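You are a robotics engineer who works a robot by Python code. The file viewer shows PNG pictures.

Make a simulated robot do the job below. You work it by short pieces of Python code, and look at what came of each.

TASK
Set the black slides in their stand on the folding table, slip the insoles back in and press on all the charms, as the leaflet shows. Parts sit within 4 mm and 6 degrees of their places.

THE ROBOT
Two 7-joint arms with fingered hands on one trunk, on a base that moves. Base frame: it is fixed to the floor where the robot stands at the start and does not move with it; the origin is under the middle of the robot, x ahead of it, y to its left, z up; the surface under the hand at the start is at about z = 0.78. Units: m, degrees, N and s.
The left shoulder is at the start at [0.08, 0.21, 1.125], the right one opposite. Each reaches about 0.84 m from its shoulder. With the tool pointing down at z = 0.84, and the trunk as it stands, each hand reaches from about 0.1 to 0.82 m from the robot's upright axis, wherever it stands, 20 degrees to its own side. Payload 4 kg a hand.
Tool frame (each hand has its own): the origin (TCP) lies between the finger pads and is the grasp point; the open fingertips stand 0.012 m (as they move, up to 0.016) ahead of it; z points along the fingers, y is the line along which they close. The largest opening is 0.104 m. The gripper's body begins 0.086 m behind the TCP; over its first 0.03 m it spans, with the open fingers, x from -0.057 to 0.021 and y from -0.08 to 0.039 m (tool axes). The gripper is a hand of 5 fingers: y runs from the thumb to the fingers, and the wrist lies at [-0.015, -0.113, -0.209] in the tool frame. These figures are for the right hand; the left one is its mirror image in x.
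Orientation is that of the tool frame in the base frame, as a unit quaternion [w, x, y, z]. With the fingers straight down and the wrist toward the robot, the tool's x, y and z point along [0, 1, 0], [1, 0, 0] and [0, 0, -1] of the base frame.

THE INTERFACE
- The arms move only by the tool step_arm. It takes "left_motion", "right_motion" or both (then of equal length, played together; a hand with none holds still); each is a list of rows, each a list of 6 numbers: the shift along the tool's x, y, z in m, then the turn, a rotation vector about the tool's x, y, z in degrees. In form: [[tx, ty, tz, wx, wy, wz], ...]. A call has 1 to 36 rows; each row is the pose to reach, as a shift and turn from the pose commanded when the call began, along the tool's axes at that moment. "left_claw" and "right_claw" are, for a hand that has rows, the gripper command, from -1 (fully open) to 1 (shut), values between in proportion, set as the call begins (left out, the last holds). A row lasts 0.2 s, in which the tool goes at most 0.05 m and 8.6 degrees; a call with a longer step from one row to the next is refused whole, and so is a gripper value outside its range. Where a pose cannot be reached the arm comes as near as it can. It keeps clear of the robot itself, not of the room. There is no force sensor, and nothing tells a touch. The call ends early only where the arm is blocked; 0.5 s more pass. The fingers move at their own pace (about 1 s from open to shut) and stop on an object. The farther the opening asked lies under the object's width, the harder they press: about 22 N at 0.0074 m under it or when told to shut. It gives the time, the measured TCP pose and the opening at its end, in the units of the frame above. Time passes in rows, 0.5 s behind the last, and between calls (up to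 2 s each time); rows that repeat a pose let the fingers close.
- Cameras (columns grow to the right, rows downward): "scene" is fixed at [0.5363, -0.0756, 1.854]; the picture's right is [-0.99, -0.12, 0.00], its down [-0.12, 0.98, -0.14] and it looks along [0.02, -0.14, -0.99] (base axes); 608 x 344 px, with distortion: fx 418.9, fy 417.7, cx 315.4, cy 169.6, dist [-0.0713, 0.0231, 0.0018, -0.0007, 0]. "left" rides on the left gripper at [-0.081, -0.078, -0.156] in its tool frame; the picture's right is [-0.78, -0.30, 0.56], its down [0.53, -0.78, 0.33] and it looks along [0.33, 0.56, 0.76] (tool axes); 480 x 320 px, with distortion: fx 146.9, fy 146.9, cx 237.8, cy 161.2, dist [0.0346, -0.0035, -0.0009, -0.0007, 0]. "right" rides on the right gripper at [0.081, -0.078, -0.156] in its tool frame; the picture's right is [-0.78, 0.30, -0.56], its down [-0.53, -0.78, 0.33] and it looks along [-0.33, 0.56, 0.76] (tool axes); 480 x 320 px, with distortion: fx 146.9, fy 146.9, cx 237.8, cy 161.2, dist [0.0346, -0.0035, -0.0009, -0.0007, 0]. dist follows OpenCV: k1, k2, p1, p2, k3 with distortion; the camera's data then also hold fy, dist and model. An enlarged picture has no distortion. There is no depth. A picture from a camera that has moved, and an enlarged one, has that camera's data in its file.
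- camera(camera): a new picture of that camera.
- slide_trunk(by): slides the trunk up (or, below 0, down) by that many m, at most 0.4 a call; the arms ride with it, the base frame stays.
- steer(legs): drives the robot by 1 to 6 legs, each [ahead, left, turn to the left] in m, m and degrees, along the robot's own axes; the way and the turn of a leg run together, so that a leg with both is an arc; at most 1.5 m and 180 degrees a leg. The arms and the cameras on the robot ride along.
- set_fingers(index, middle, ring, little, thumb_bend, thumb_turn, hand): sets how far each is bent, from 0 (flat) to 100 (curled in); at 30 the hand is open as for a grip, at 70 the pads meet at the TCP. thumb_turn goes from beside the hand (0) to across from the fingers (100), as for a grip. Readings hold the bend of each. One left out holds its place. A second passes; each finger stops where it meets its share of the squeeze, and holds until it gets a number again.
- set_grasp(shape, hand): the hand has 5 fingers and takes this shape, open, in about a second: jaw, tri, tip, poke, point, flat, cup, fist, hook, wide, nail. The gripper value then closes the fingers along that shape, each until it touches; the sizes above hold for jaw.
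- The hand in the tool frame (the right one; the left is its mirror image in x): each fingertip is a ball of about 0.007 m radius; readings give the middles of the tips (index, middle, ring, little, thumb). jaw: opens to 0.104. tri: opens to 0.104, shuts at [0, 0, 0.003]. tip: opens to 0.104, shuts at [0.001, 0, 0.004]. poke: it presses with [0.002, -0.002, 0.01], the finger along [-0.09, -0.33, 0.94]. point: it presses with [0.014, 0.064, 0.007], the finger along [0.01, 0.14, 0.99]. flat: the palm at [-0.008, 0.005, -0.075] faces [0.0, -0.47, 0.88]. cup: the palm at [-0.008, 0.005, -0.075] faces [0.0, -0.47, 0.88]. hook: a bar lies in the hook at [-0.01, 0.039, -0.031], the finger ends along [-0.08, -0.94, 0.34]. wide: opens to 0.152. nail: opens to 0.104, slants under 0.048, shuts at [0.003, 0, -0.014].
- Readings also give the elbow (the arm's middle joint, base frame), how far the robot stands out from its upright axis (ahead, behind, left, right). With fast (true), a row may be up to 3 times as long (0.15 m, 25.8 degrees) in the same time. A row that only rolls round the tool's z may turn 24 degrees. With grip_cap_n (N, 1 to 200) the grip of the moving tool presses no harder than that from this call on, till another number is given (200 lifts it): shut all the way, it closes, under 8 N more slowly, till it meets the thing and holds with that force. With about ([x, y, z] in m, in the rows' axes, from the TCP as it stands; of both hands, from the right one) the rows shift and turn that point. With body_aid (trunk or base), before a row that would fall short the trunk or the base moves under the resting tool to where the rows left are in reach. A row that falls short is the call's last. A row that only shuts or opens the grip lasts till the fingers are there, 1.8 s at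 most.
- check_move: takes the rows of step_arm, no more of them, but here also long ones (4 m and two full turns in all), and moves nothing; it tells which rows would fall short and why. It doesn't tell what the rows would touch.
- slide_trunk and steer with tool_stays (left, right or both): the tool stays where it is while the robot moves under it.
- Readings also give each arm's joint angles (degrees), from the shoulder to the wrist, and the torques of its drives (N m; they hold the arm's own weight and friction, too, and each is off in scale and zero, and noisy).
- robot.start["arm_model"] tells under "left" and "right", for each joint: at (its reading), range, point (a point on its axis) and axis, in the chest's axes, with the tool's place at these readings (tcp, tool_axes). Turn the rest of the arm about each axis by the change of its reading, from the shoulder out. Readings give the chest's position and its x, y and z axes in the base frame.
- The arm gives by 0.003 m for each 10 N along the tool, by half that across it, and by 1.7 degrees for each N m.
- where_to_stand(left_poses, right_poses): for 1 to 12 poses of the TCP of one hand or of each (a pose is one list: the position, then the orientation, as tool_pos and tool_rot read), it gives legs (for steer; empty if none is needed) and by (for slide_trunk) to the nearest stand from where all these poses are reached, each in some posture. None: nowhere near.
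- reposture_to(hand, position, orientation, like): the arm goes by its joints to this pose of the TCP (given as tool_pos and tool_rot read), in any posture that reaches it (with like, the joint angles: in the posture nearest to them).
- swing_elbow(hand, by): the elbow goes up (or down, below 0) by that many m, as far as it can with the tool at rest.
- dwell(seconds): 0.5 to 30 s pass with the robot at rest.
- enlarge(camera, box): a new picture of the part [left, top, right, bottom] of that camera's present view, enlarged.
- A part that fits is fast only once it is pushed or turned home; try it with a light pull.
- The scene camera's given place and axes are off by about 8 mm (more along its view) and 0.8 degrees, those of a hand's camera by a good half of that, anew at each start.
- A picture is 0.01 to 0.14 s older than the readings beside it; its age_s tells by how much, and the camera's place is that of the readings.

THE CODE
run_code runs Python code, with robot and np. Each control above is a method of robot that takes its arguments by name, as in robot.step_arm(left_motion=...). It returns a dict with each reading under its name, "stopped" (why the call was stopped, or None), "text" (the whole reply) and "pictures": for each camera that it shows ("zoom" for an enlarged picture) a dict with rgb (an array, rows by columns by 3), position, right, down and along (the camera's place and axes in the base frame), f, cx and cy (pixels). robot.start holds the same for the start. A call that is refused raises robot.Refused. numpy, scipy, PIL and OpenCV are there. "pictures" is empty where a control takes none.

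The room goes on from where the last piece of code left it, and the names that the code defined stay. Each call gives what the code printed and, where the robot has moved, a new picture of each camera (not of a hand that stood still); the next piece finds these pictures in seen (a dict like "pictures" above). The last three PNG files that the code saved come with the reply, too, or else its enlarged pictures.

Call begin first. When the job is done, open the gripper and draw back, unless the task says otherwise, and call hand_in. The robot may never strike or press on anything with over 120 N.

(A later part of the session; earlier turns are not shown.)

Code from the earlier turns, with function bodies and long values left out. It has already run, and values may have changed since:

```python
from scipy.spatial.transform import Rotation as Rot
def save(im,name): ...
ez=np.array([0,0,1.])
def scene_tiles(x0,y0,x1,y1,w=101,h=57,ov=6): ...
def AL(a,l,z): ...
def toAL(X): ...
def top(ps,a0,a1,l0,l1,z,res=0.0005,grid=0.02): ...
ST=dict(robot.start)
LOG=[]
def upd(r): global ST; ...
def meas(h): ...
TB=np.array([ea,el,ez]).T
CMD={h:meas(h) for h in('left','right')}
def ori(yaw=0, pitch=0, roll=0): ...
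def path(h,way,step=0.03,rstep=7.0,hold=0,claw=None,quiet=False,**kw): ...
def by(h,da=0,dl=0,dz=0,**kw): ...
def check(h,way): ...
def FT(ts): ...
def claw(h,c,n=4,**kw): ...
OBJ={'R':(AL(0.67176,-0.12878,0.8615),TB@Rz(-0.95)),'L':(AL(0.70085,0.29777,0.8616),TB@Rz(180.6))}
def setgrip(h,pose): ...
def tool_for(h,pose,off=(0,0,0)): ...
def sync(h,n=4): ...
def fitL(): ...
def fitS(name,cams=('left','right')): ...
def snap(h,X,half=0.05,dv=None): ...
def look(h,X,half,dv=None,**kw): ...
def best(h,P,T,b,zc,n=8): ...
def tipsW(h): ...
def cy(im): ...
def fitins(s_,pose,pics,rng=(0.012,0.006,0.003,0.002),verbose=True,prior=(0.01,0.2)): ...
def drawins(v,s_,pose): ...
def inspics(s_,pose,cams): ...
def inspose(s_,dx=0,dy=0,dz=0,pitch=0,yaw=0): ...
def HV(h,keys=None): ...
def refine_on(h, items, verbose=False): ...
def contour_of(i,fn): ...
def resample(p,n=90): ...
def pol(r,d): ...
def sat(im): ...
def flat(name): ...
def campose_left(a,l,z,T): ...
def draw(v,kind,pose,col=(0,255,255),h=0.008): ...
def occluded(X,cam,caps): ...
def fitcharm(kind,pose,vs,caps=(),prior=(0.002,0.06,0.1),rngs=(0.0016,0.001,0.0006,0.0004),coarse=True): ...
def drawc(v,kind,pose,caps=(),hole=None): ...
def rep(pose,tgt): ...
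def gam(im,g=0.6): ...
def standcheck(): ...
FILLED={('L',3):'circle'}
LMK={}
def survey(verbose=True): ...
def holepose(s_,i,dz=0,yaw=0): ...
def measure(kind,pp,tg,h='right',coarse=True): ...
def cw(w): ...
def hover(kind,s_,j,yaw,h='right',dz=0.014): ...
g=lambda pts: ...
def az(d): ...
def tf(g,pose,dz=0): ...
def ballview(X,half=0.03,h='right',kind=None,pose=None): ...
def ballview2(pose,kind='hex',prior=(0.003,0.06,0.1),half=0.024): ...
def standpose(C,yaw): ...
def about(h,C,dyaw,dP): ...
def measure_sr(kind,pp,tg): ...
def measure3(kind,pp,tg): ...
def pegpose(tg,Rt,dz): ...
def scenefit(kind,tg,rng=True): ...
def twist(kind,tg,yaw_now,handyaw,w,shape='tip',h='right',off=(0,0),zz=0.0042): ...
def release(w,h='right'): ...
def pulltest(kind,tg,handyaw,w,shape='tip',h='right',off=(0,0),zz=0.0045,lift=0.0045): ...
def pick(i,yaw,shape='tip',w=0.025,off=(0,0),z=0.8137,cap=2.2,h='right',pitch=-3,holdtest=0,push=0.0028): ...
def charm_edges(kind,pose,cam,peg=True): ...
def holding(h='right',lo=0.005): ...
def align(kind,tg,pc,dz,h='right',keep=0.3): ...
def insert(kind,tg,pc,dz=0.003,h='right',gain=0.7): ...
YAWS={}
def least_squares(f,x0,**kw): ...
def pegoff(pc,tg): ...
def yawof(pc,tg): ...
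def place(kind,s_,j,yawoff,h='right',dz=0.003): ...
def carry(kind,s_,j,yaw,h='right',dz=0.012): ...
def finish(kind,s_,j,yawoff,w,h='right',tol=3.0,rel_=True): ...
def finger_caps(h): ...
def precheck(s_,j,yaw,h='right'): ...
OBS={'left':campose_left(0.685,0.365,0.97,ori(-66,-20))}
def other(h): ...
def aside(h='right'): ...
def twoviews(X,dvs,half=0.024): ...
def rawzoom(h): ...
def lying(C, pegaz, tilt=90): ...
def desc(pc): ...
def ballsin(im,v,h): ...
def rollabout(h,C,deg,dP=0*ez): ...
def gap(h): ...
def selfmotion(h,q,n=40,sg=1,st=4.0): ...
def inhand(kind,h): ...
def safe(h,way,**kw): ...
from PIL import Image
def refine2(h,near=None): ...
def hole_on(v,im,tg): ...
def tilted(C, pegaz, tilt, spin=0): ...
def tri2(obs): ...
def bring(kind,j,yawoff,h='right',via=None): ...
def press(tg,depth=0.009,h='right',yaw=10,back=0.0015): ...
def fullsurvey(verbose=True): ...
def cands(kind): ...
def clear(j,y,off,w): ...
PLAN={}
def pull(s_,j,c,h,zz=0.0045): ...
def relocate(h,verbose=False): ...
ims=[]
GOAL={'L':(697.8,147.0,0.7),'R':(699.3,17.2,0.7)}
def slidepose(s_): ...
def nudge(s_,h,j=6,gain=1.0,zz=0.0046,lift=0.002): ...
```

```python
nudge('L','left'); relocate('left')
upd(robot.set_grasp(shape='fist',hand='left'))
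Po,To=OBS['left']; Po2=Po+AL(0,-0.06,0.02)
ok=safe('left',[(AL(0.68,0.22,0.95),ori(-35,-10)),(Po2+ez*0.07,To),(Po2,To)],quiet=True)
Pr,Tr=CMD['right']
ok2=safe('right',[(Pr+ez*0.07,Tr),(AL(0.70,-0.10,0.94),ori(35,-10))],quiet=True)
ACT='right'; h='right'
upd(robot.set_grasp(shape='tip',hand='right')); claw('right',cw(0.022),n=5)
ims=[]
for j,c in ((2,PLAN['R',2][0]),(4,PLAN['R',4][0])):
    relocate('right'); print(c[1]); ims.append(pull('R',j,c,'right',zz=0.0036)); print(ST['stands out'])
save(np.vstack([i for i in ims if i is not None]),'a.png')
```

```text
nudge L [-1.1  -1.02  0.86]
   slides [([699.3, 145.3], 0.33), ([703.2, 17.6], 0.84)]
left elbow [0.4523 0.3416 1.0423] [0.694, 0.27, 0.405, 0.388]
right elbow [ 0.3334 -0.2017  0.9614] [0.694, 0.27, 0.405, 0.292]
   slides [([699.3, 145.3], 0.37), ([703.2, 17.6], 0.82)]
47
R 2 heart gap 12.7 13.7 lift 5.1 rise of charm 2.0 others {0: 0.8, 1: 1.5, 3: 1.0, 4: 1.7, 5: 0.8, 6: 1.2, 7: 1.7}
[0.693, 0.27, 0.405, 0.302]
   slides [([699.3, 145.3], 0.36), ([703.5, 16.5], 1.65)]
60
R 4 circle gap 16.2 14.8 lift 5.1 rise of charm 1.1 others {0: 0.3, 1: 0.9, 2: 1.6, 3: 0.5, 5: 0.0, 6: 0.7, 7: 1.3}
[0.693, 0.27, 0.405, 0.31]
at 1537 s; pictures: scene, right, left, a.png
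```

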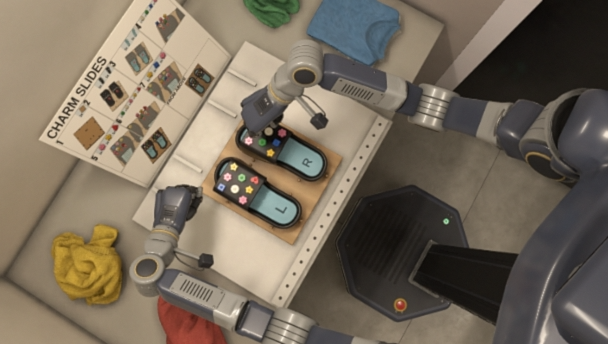

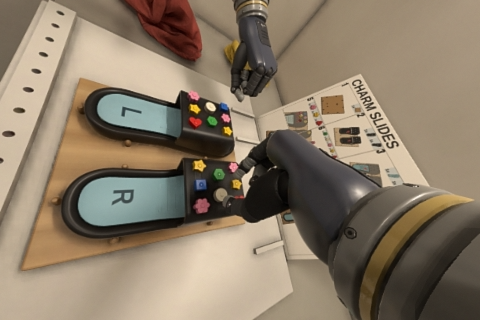

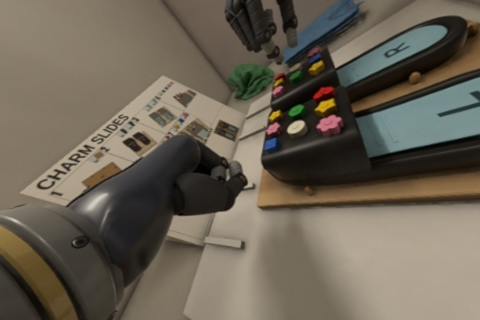

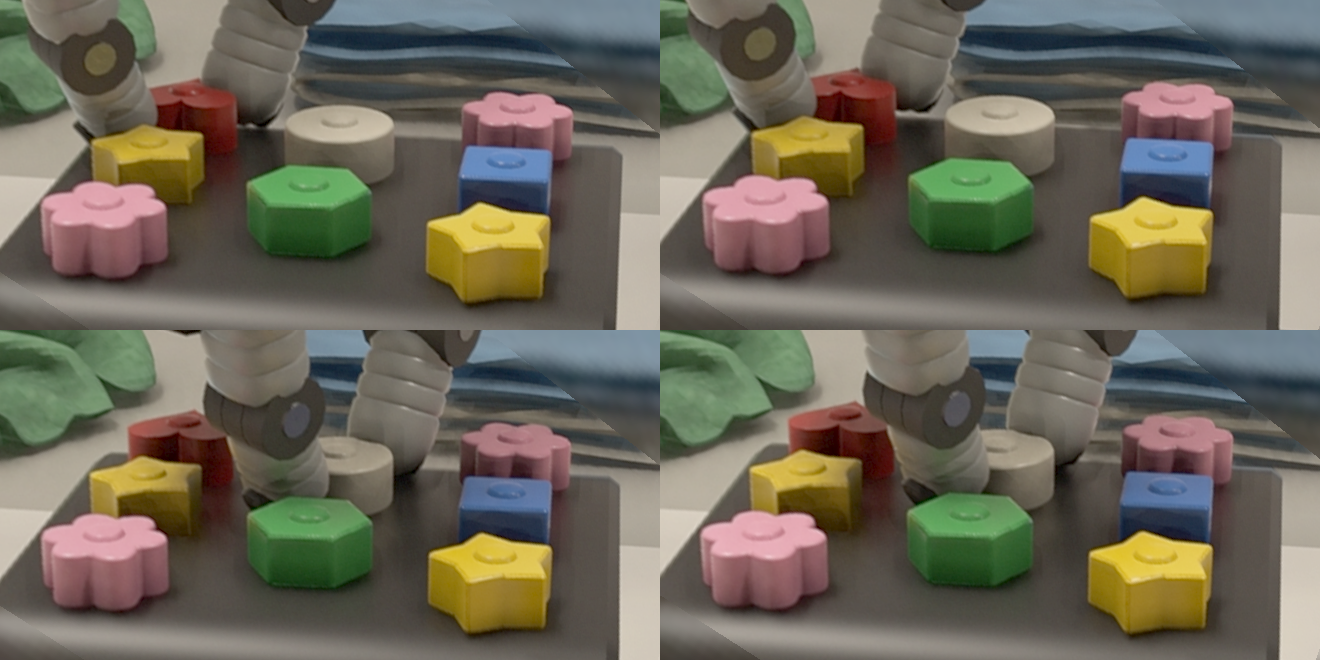

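```python
relocate('right')
for k in range(3):
    d=np.array(GOAL['R'])-slidepose('R')
    if np.linalg.norm(d[:2])<1.0 and abs(d[2])<0.7: break
    nudge('R','right',gain=1.0 if k==0 else 0.9,zz=0.0042); relocate('right')
standcheck()
```

```text
slides [([699.3, 145.3], 0.38), ([703.3, 15.9], 1.65)]
nudge R [-4.04  1.26 -0.95]
   slides [([699.3, 145.3], 0.37), ([700.2, 17.2], 1.5)]
nudge R [-0.81 -0.02 -0.72]
   slides [([699.3, 145.3], 0.38), ([699.9, 16.9], 1.39)]
stand shift {'nl': ([1.2000000476837158, -0.3799999952316284], 1.0), 'fl': (None, 0), 'fr': ([2.0799999237060547, 0.5], 0.97), 'nr': (None, 0)}
at 1569 s; pictures: scene, right, 5490_zoom.png, 5491_zoom.png, 5492_zoom.png
```

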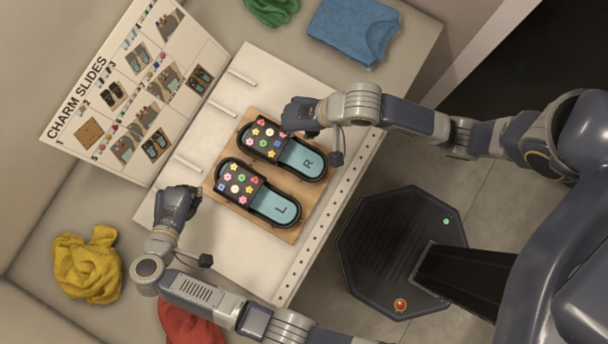

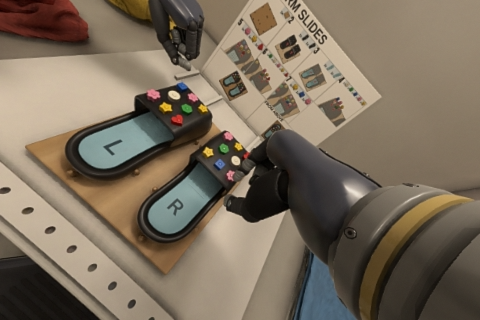

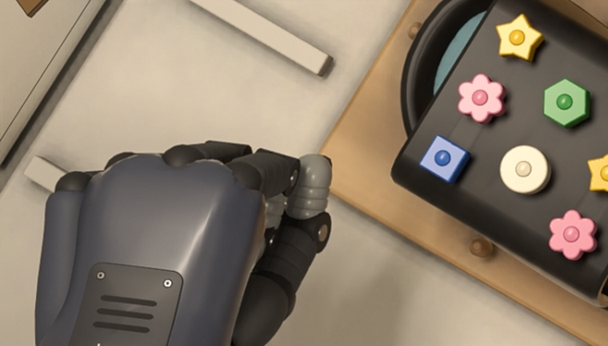

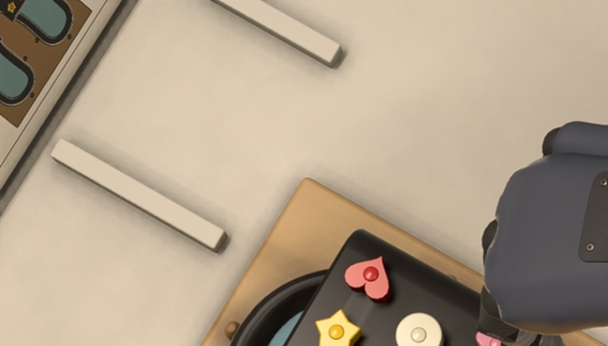

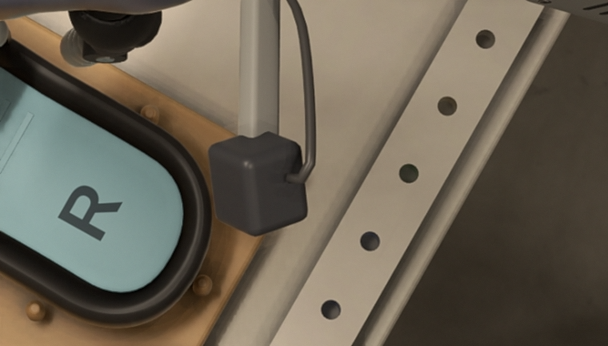

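```python
Pl,Tl=CMD['left']
ok=safe('left',[(Pl+ez*0.08,Tl),(AL(0.68,0.28,0.98),ori(-35,-10)),(AL(0.55,0.36,1.0),ori(-20,-10))],quiet=True)
if ok:
    for k in range(3):
        d=np.array(GOAL['L'])-slidepose('L')
        if np.linalg.norm(d[:2])<1.1 and abs(d[2])<0.8: break
        nudge('L','right',gain=0.9,zz=0.0042); relocate('right')
```

```text
left elbow [0.2709 0.2987 0.9509] [0.535, 0.27, 0.436, 0.296]
nudge L [-1.38  1.51  0.28]
   slides [([699.5, 145.4], 0.61), ([699.9, 16.9], 1.39)]
nudge L [-1.52  1.46  0.08]
   slides [([700.1, 145.6], -0.01), ([699.9, 16.9], 1.39)]
nudge L [-2.1   1.29  0.63]
   slides [([698.9, 146.3], 0.11), ([699.9, 16.9], 1.39)]
at 1623 s; pictures: scene, left, 5640_zoom.png, 5642_zoom.png, 5644_zoom.png
```

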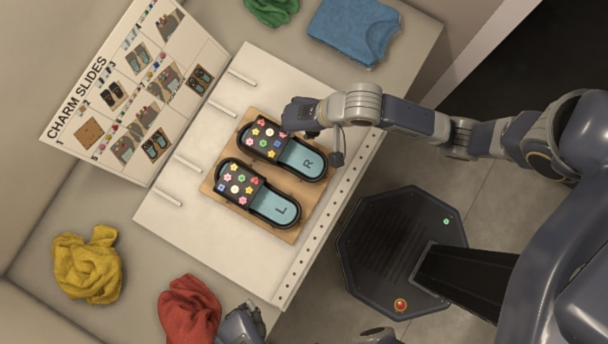

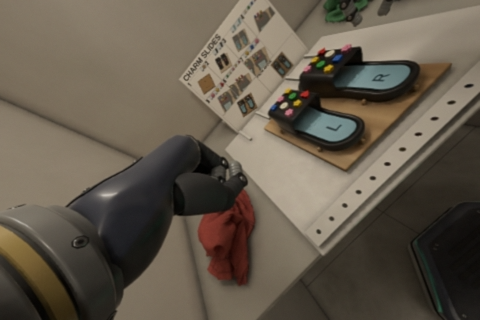

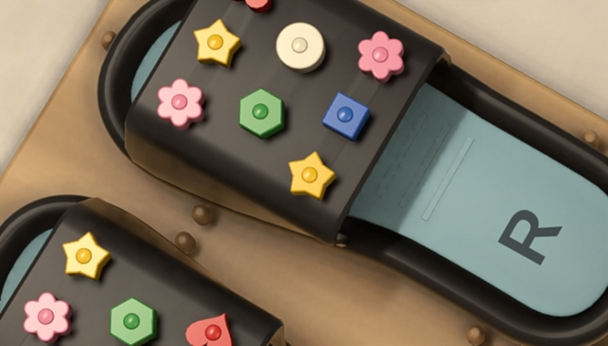

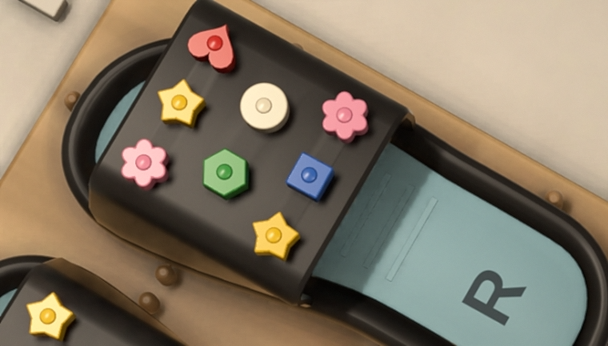

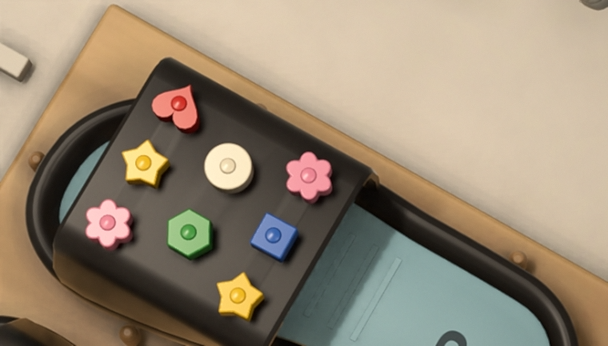

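```python
safe('right',[(AL(0.60,-0.16,0.96),ori(20,-5,10)),(AL(0.55,-0.22,1.0),ori(20,-10))],quiet=True)
for hh in ('left','right'):
    upd(robot.set_grasp(shape='jaw',hand=hh)); claw(hh,-1,n=3)
upd(robot.dwell(seconds=3))
fullsurvey(); standcheck()
# heights of the charms from scene + each hand camera
for s_ in 'LR':
    zz=[]
    for j in (0,2,5,7):
        tg=holepose(s_,j,0,YAWS[s_,j]); vs=[look(c,tg[0]-ez*0.002,0.02,W=400,H=400) for c in('scene','left','right')]
        pc,e=fitcharm(FILLED[s_,j],tg,vs,(),prior=(0.003,0.05,0.1)); zz.append(round(float((pc[0]-tg[0])[2])*1000,1))
    print(s_,'height offs',zz)
for s_ in 'LR':
    m=LMK['i'+s_][0]-OBJ[s_][0]; print(s_,'insole mark in slide frame',np.round(OBJ[s_][1].T@m*1000,1))
im=top(FT(scene_tiles(170,60,350,260)),0.52,0.84,-0.06,0.23,0.81,res=0.0003,grid=0.02); save(im,'a.png')
Xm=AL(0.69,0.08,0.84)
save(np.vstack([look('left',Xm,0.19,W=1100,H=620,gam=0.7)['rgb'],look('right',Xm,0.19,W=1100,H=620,gam=0.7)['rgb']]),'b.png')
print(ST['left_opening'],ST['right_opening'],toAL(meas('left')[0]),toAL(meas('right')[0]))
```

```text
right elbow [ 0.2644 -0.1777  0.952 ] [0.417, 0.27, 0.434, 0.38]
L pose [698.9 146.3] 0.11 resid [0.1 0.2 0.1 0.2 0.1 0.1 0.  0.2] yaw [ 0.2  0.4  2.1  nan  0.6 -0.1  0.2  0.4] insole mark [615.9 145.7 831.9]
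R pose [699.9  16.9] 1.39 resid [0.1 0.1 0.  0.  0.1 0.1 0.2 0.2] yaw [-1.1  2.3  0.1 -1.2  nan -1.8  0.6  0.3] insole mark [617.   14.7 831.9]
stand shift {'nl': ([1.2400000095367432, -0.3199999928474426], 1.0), 'fl': ([1.2000000476837158, 0.6100000143051147], 0.99), 'fr': ([2.119999885559082, 0.6200000047683716], 0.99), 'nr': ([1.9199999570846558, -0.36000001430511475], 0.99)}
L height offs [1.4, 1.0, 1.4, 1.6]
R height offs [1.2, 1.5, 1.6, 1.5]
L insole mark in slide frame [-83.   -0.5 -43.6]
R insole mark in slide frame [-82.9  -0.2 -43.6]
0.0944 0.0978 [0.5498 0.3588 0.9982] [ 0.549  -0.2187  1.0008]
at 1680 s; pictures: scene, right, left, a.png, b.png
```

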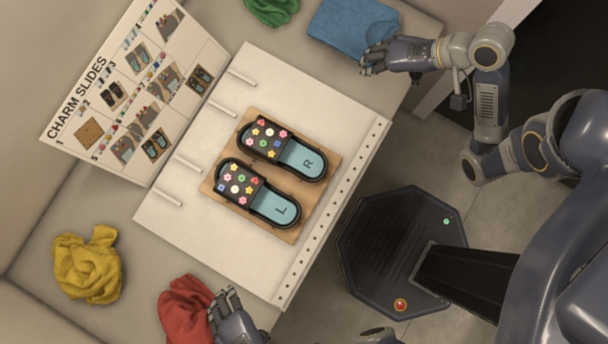

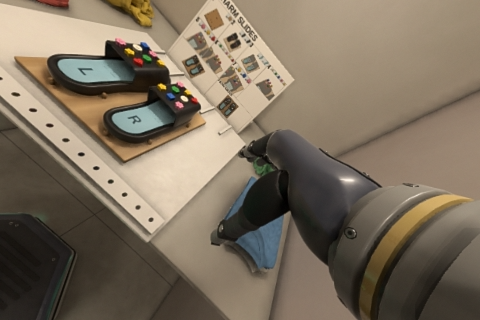

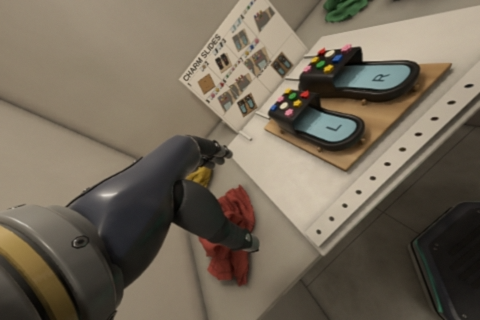

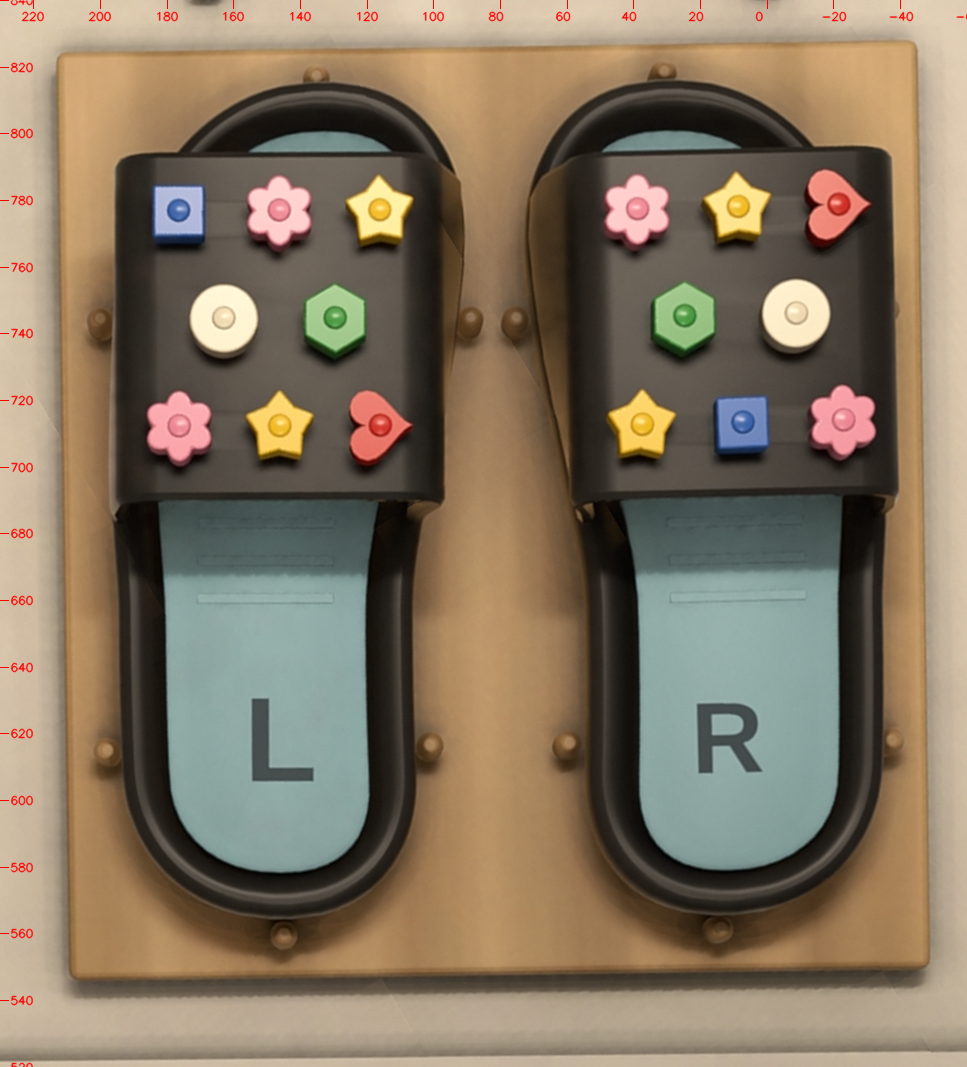

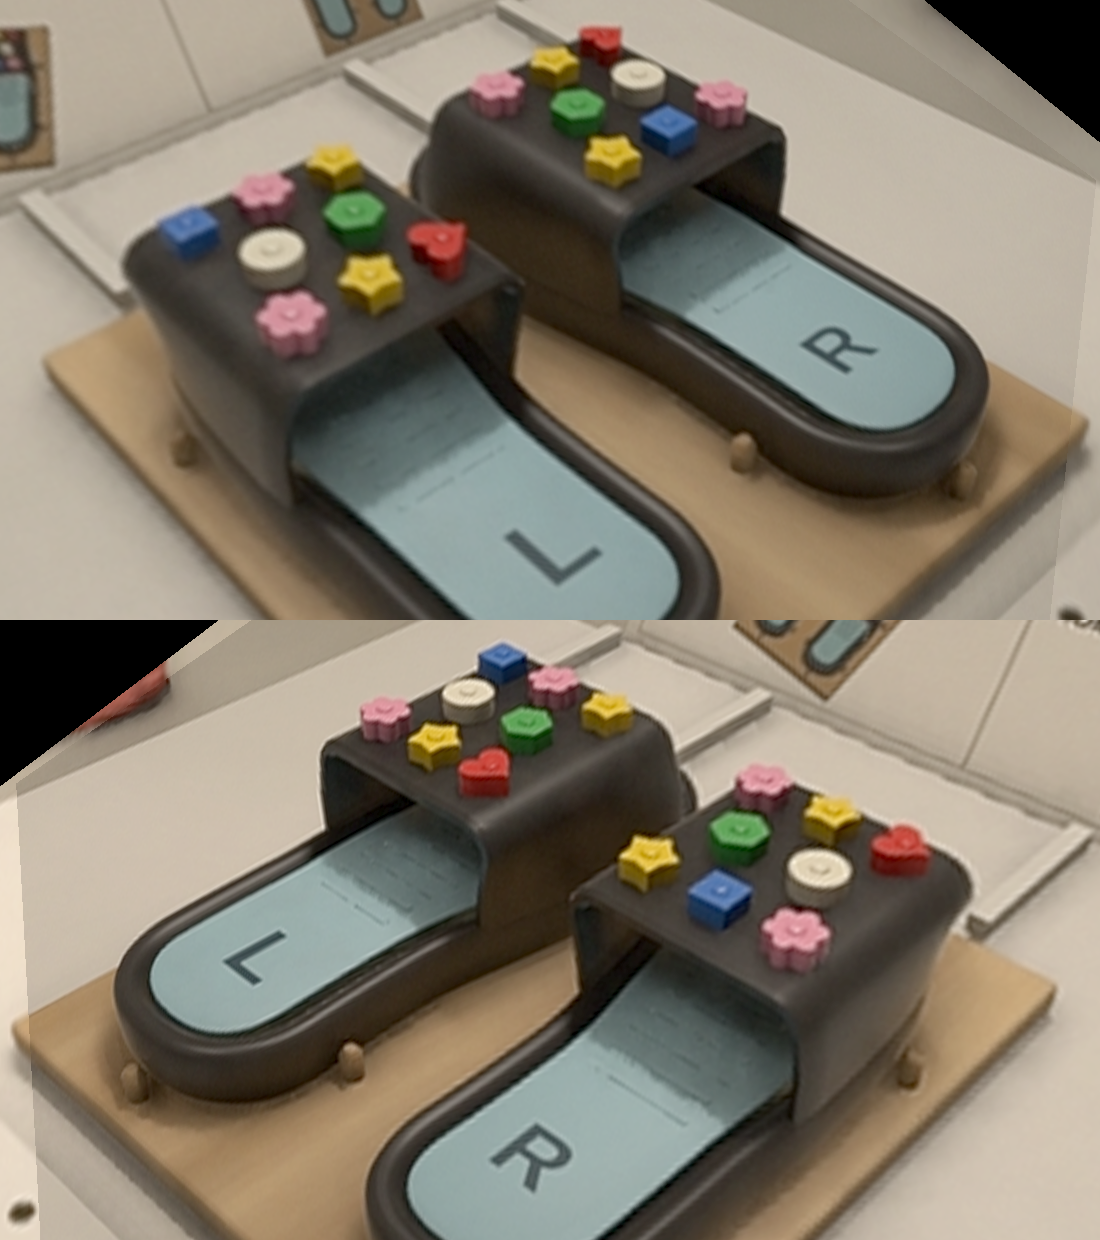

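```python
now=robot.camera(camera='scene')['pictures']['scene']['rgb']; st=robot.start['pictures']['scene']['rgb']
save(np.array(Image.fromarray(np.vstack([st,now])).resize((1216,1376),Image.BICUBIC)),'a.png')
```

```text
at 1682 s; pictures: a.png
```

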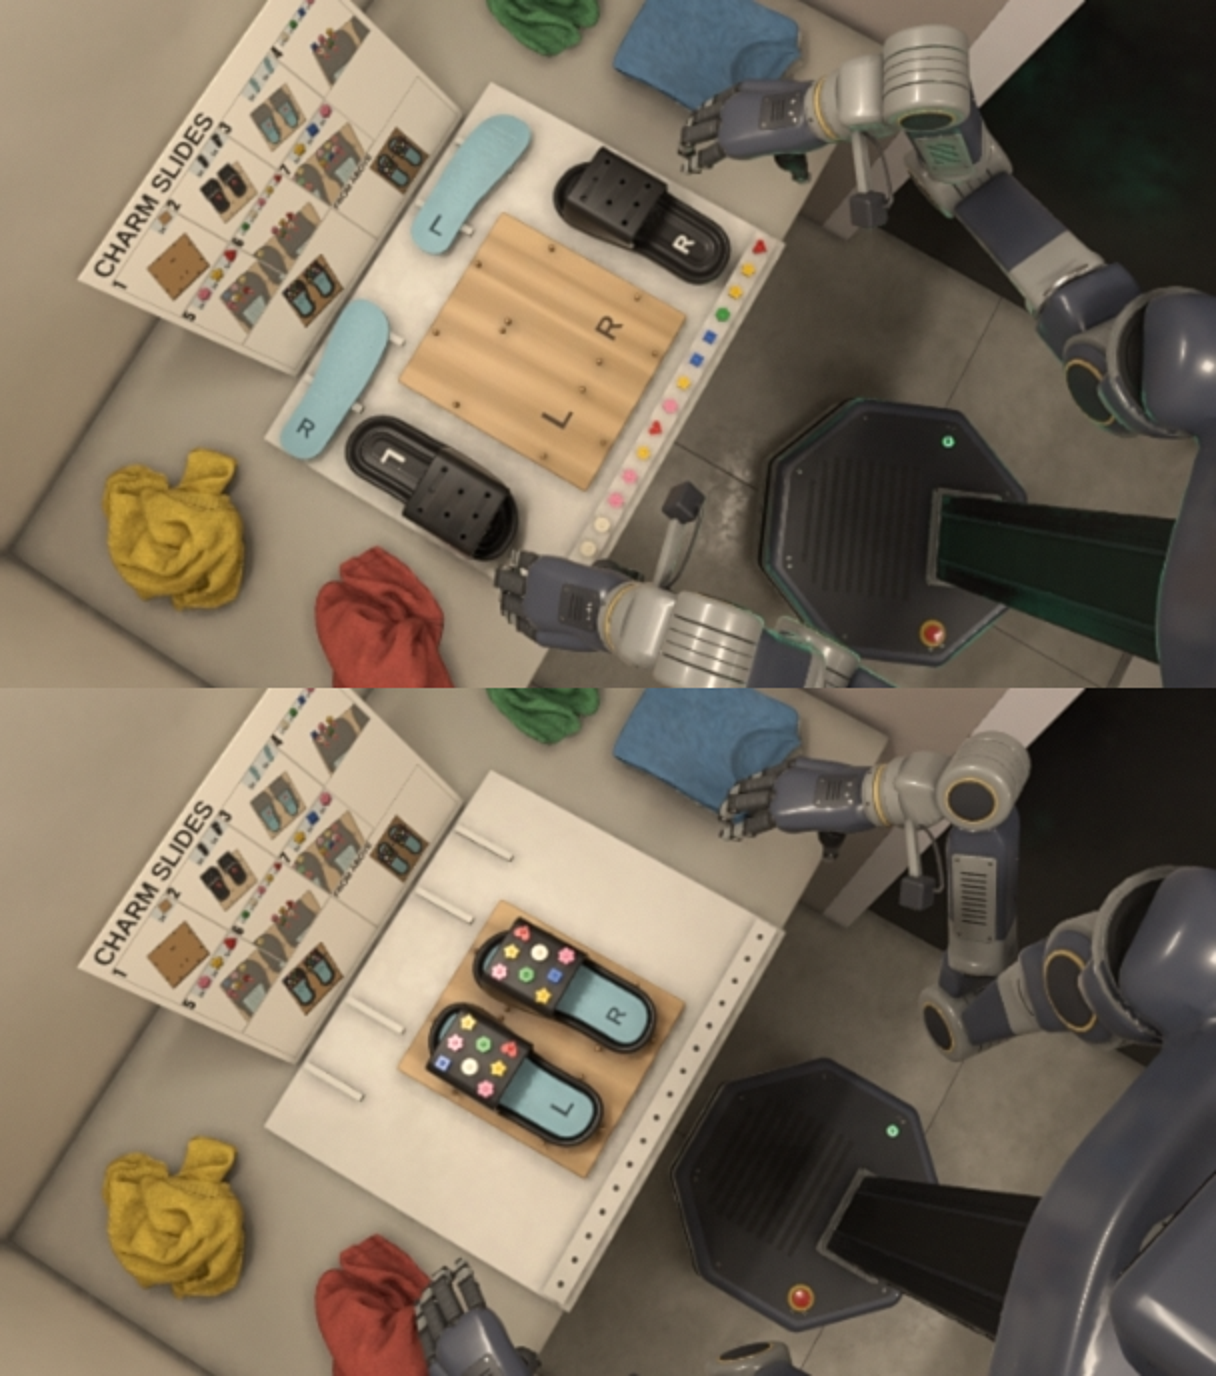

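Request:
hand_in()

```text
Handed in.
```

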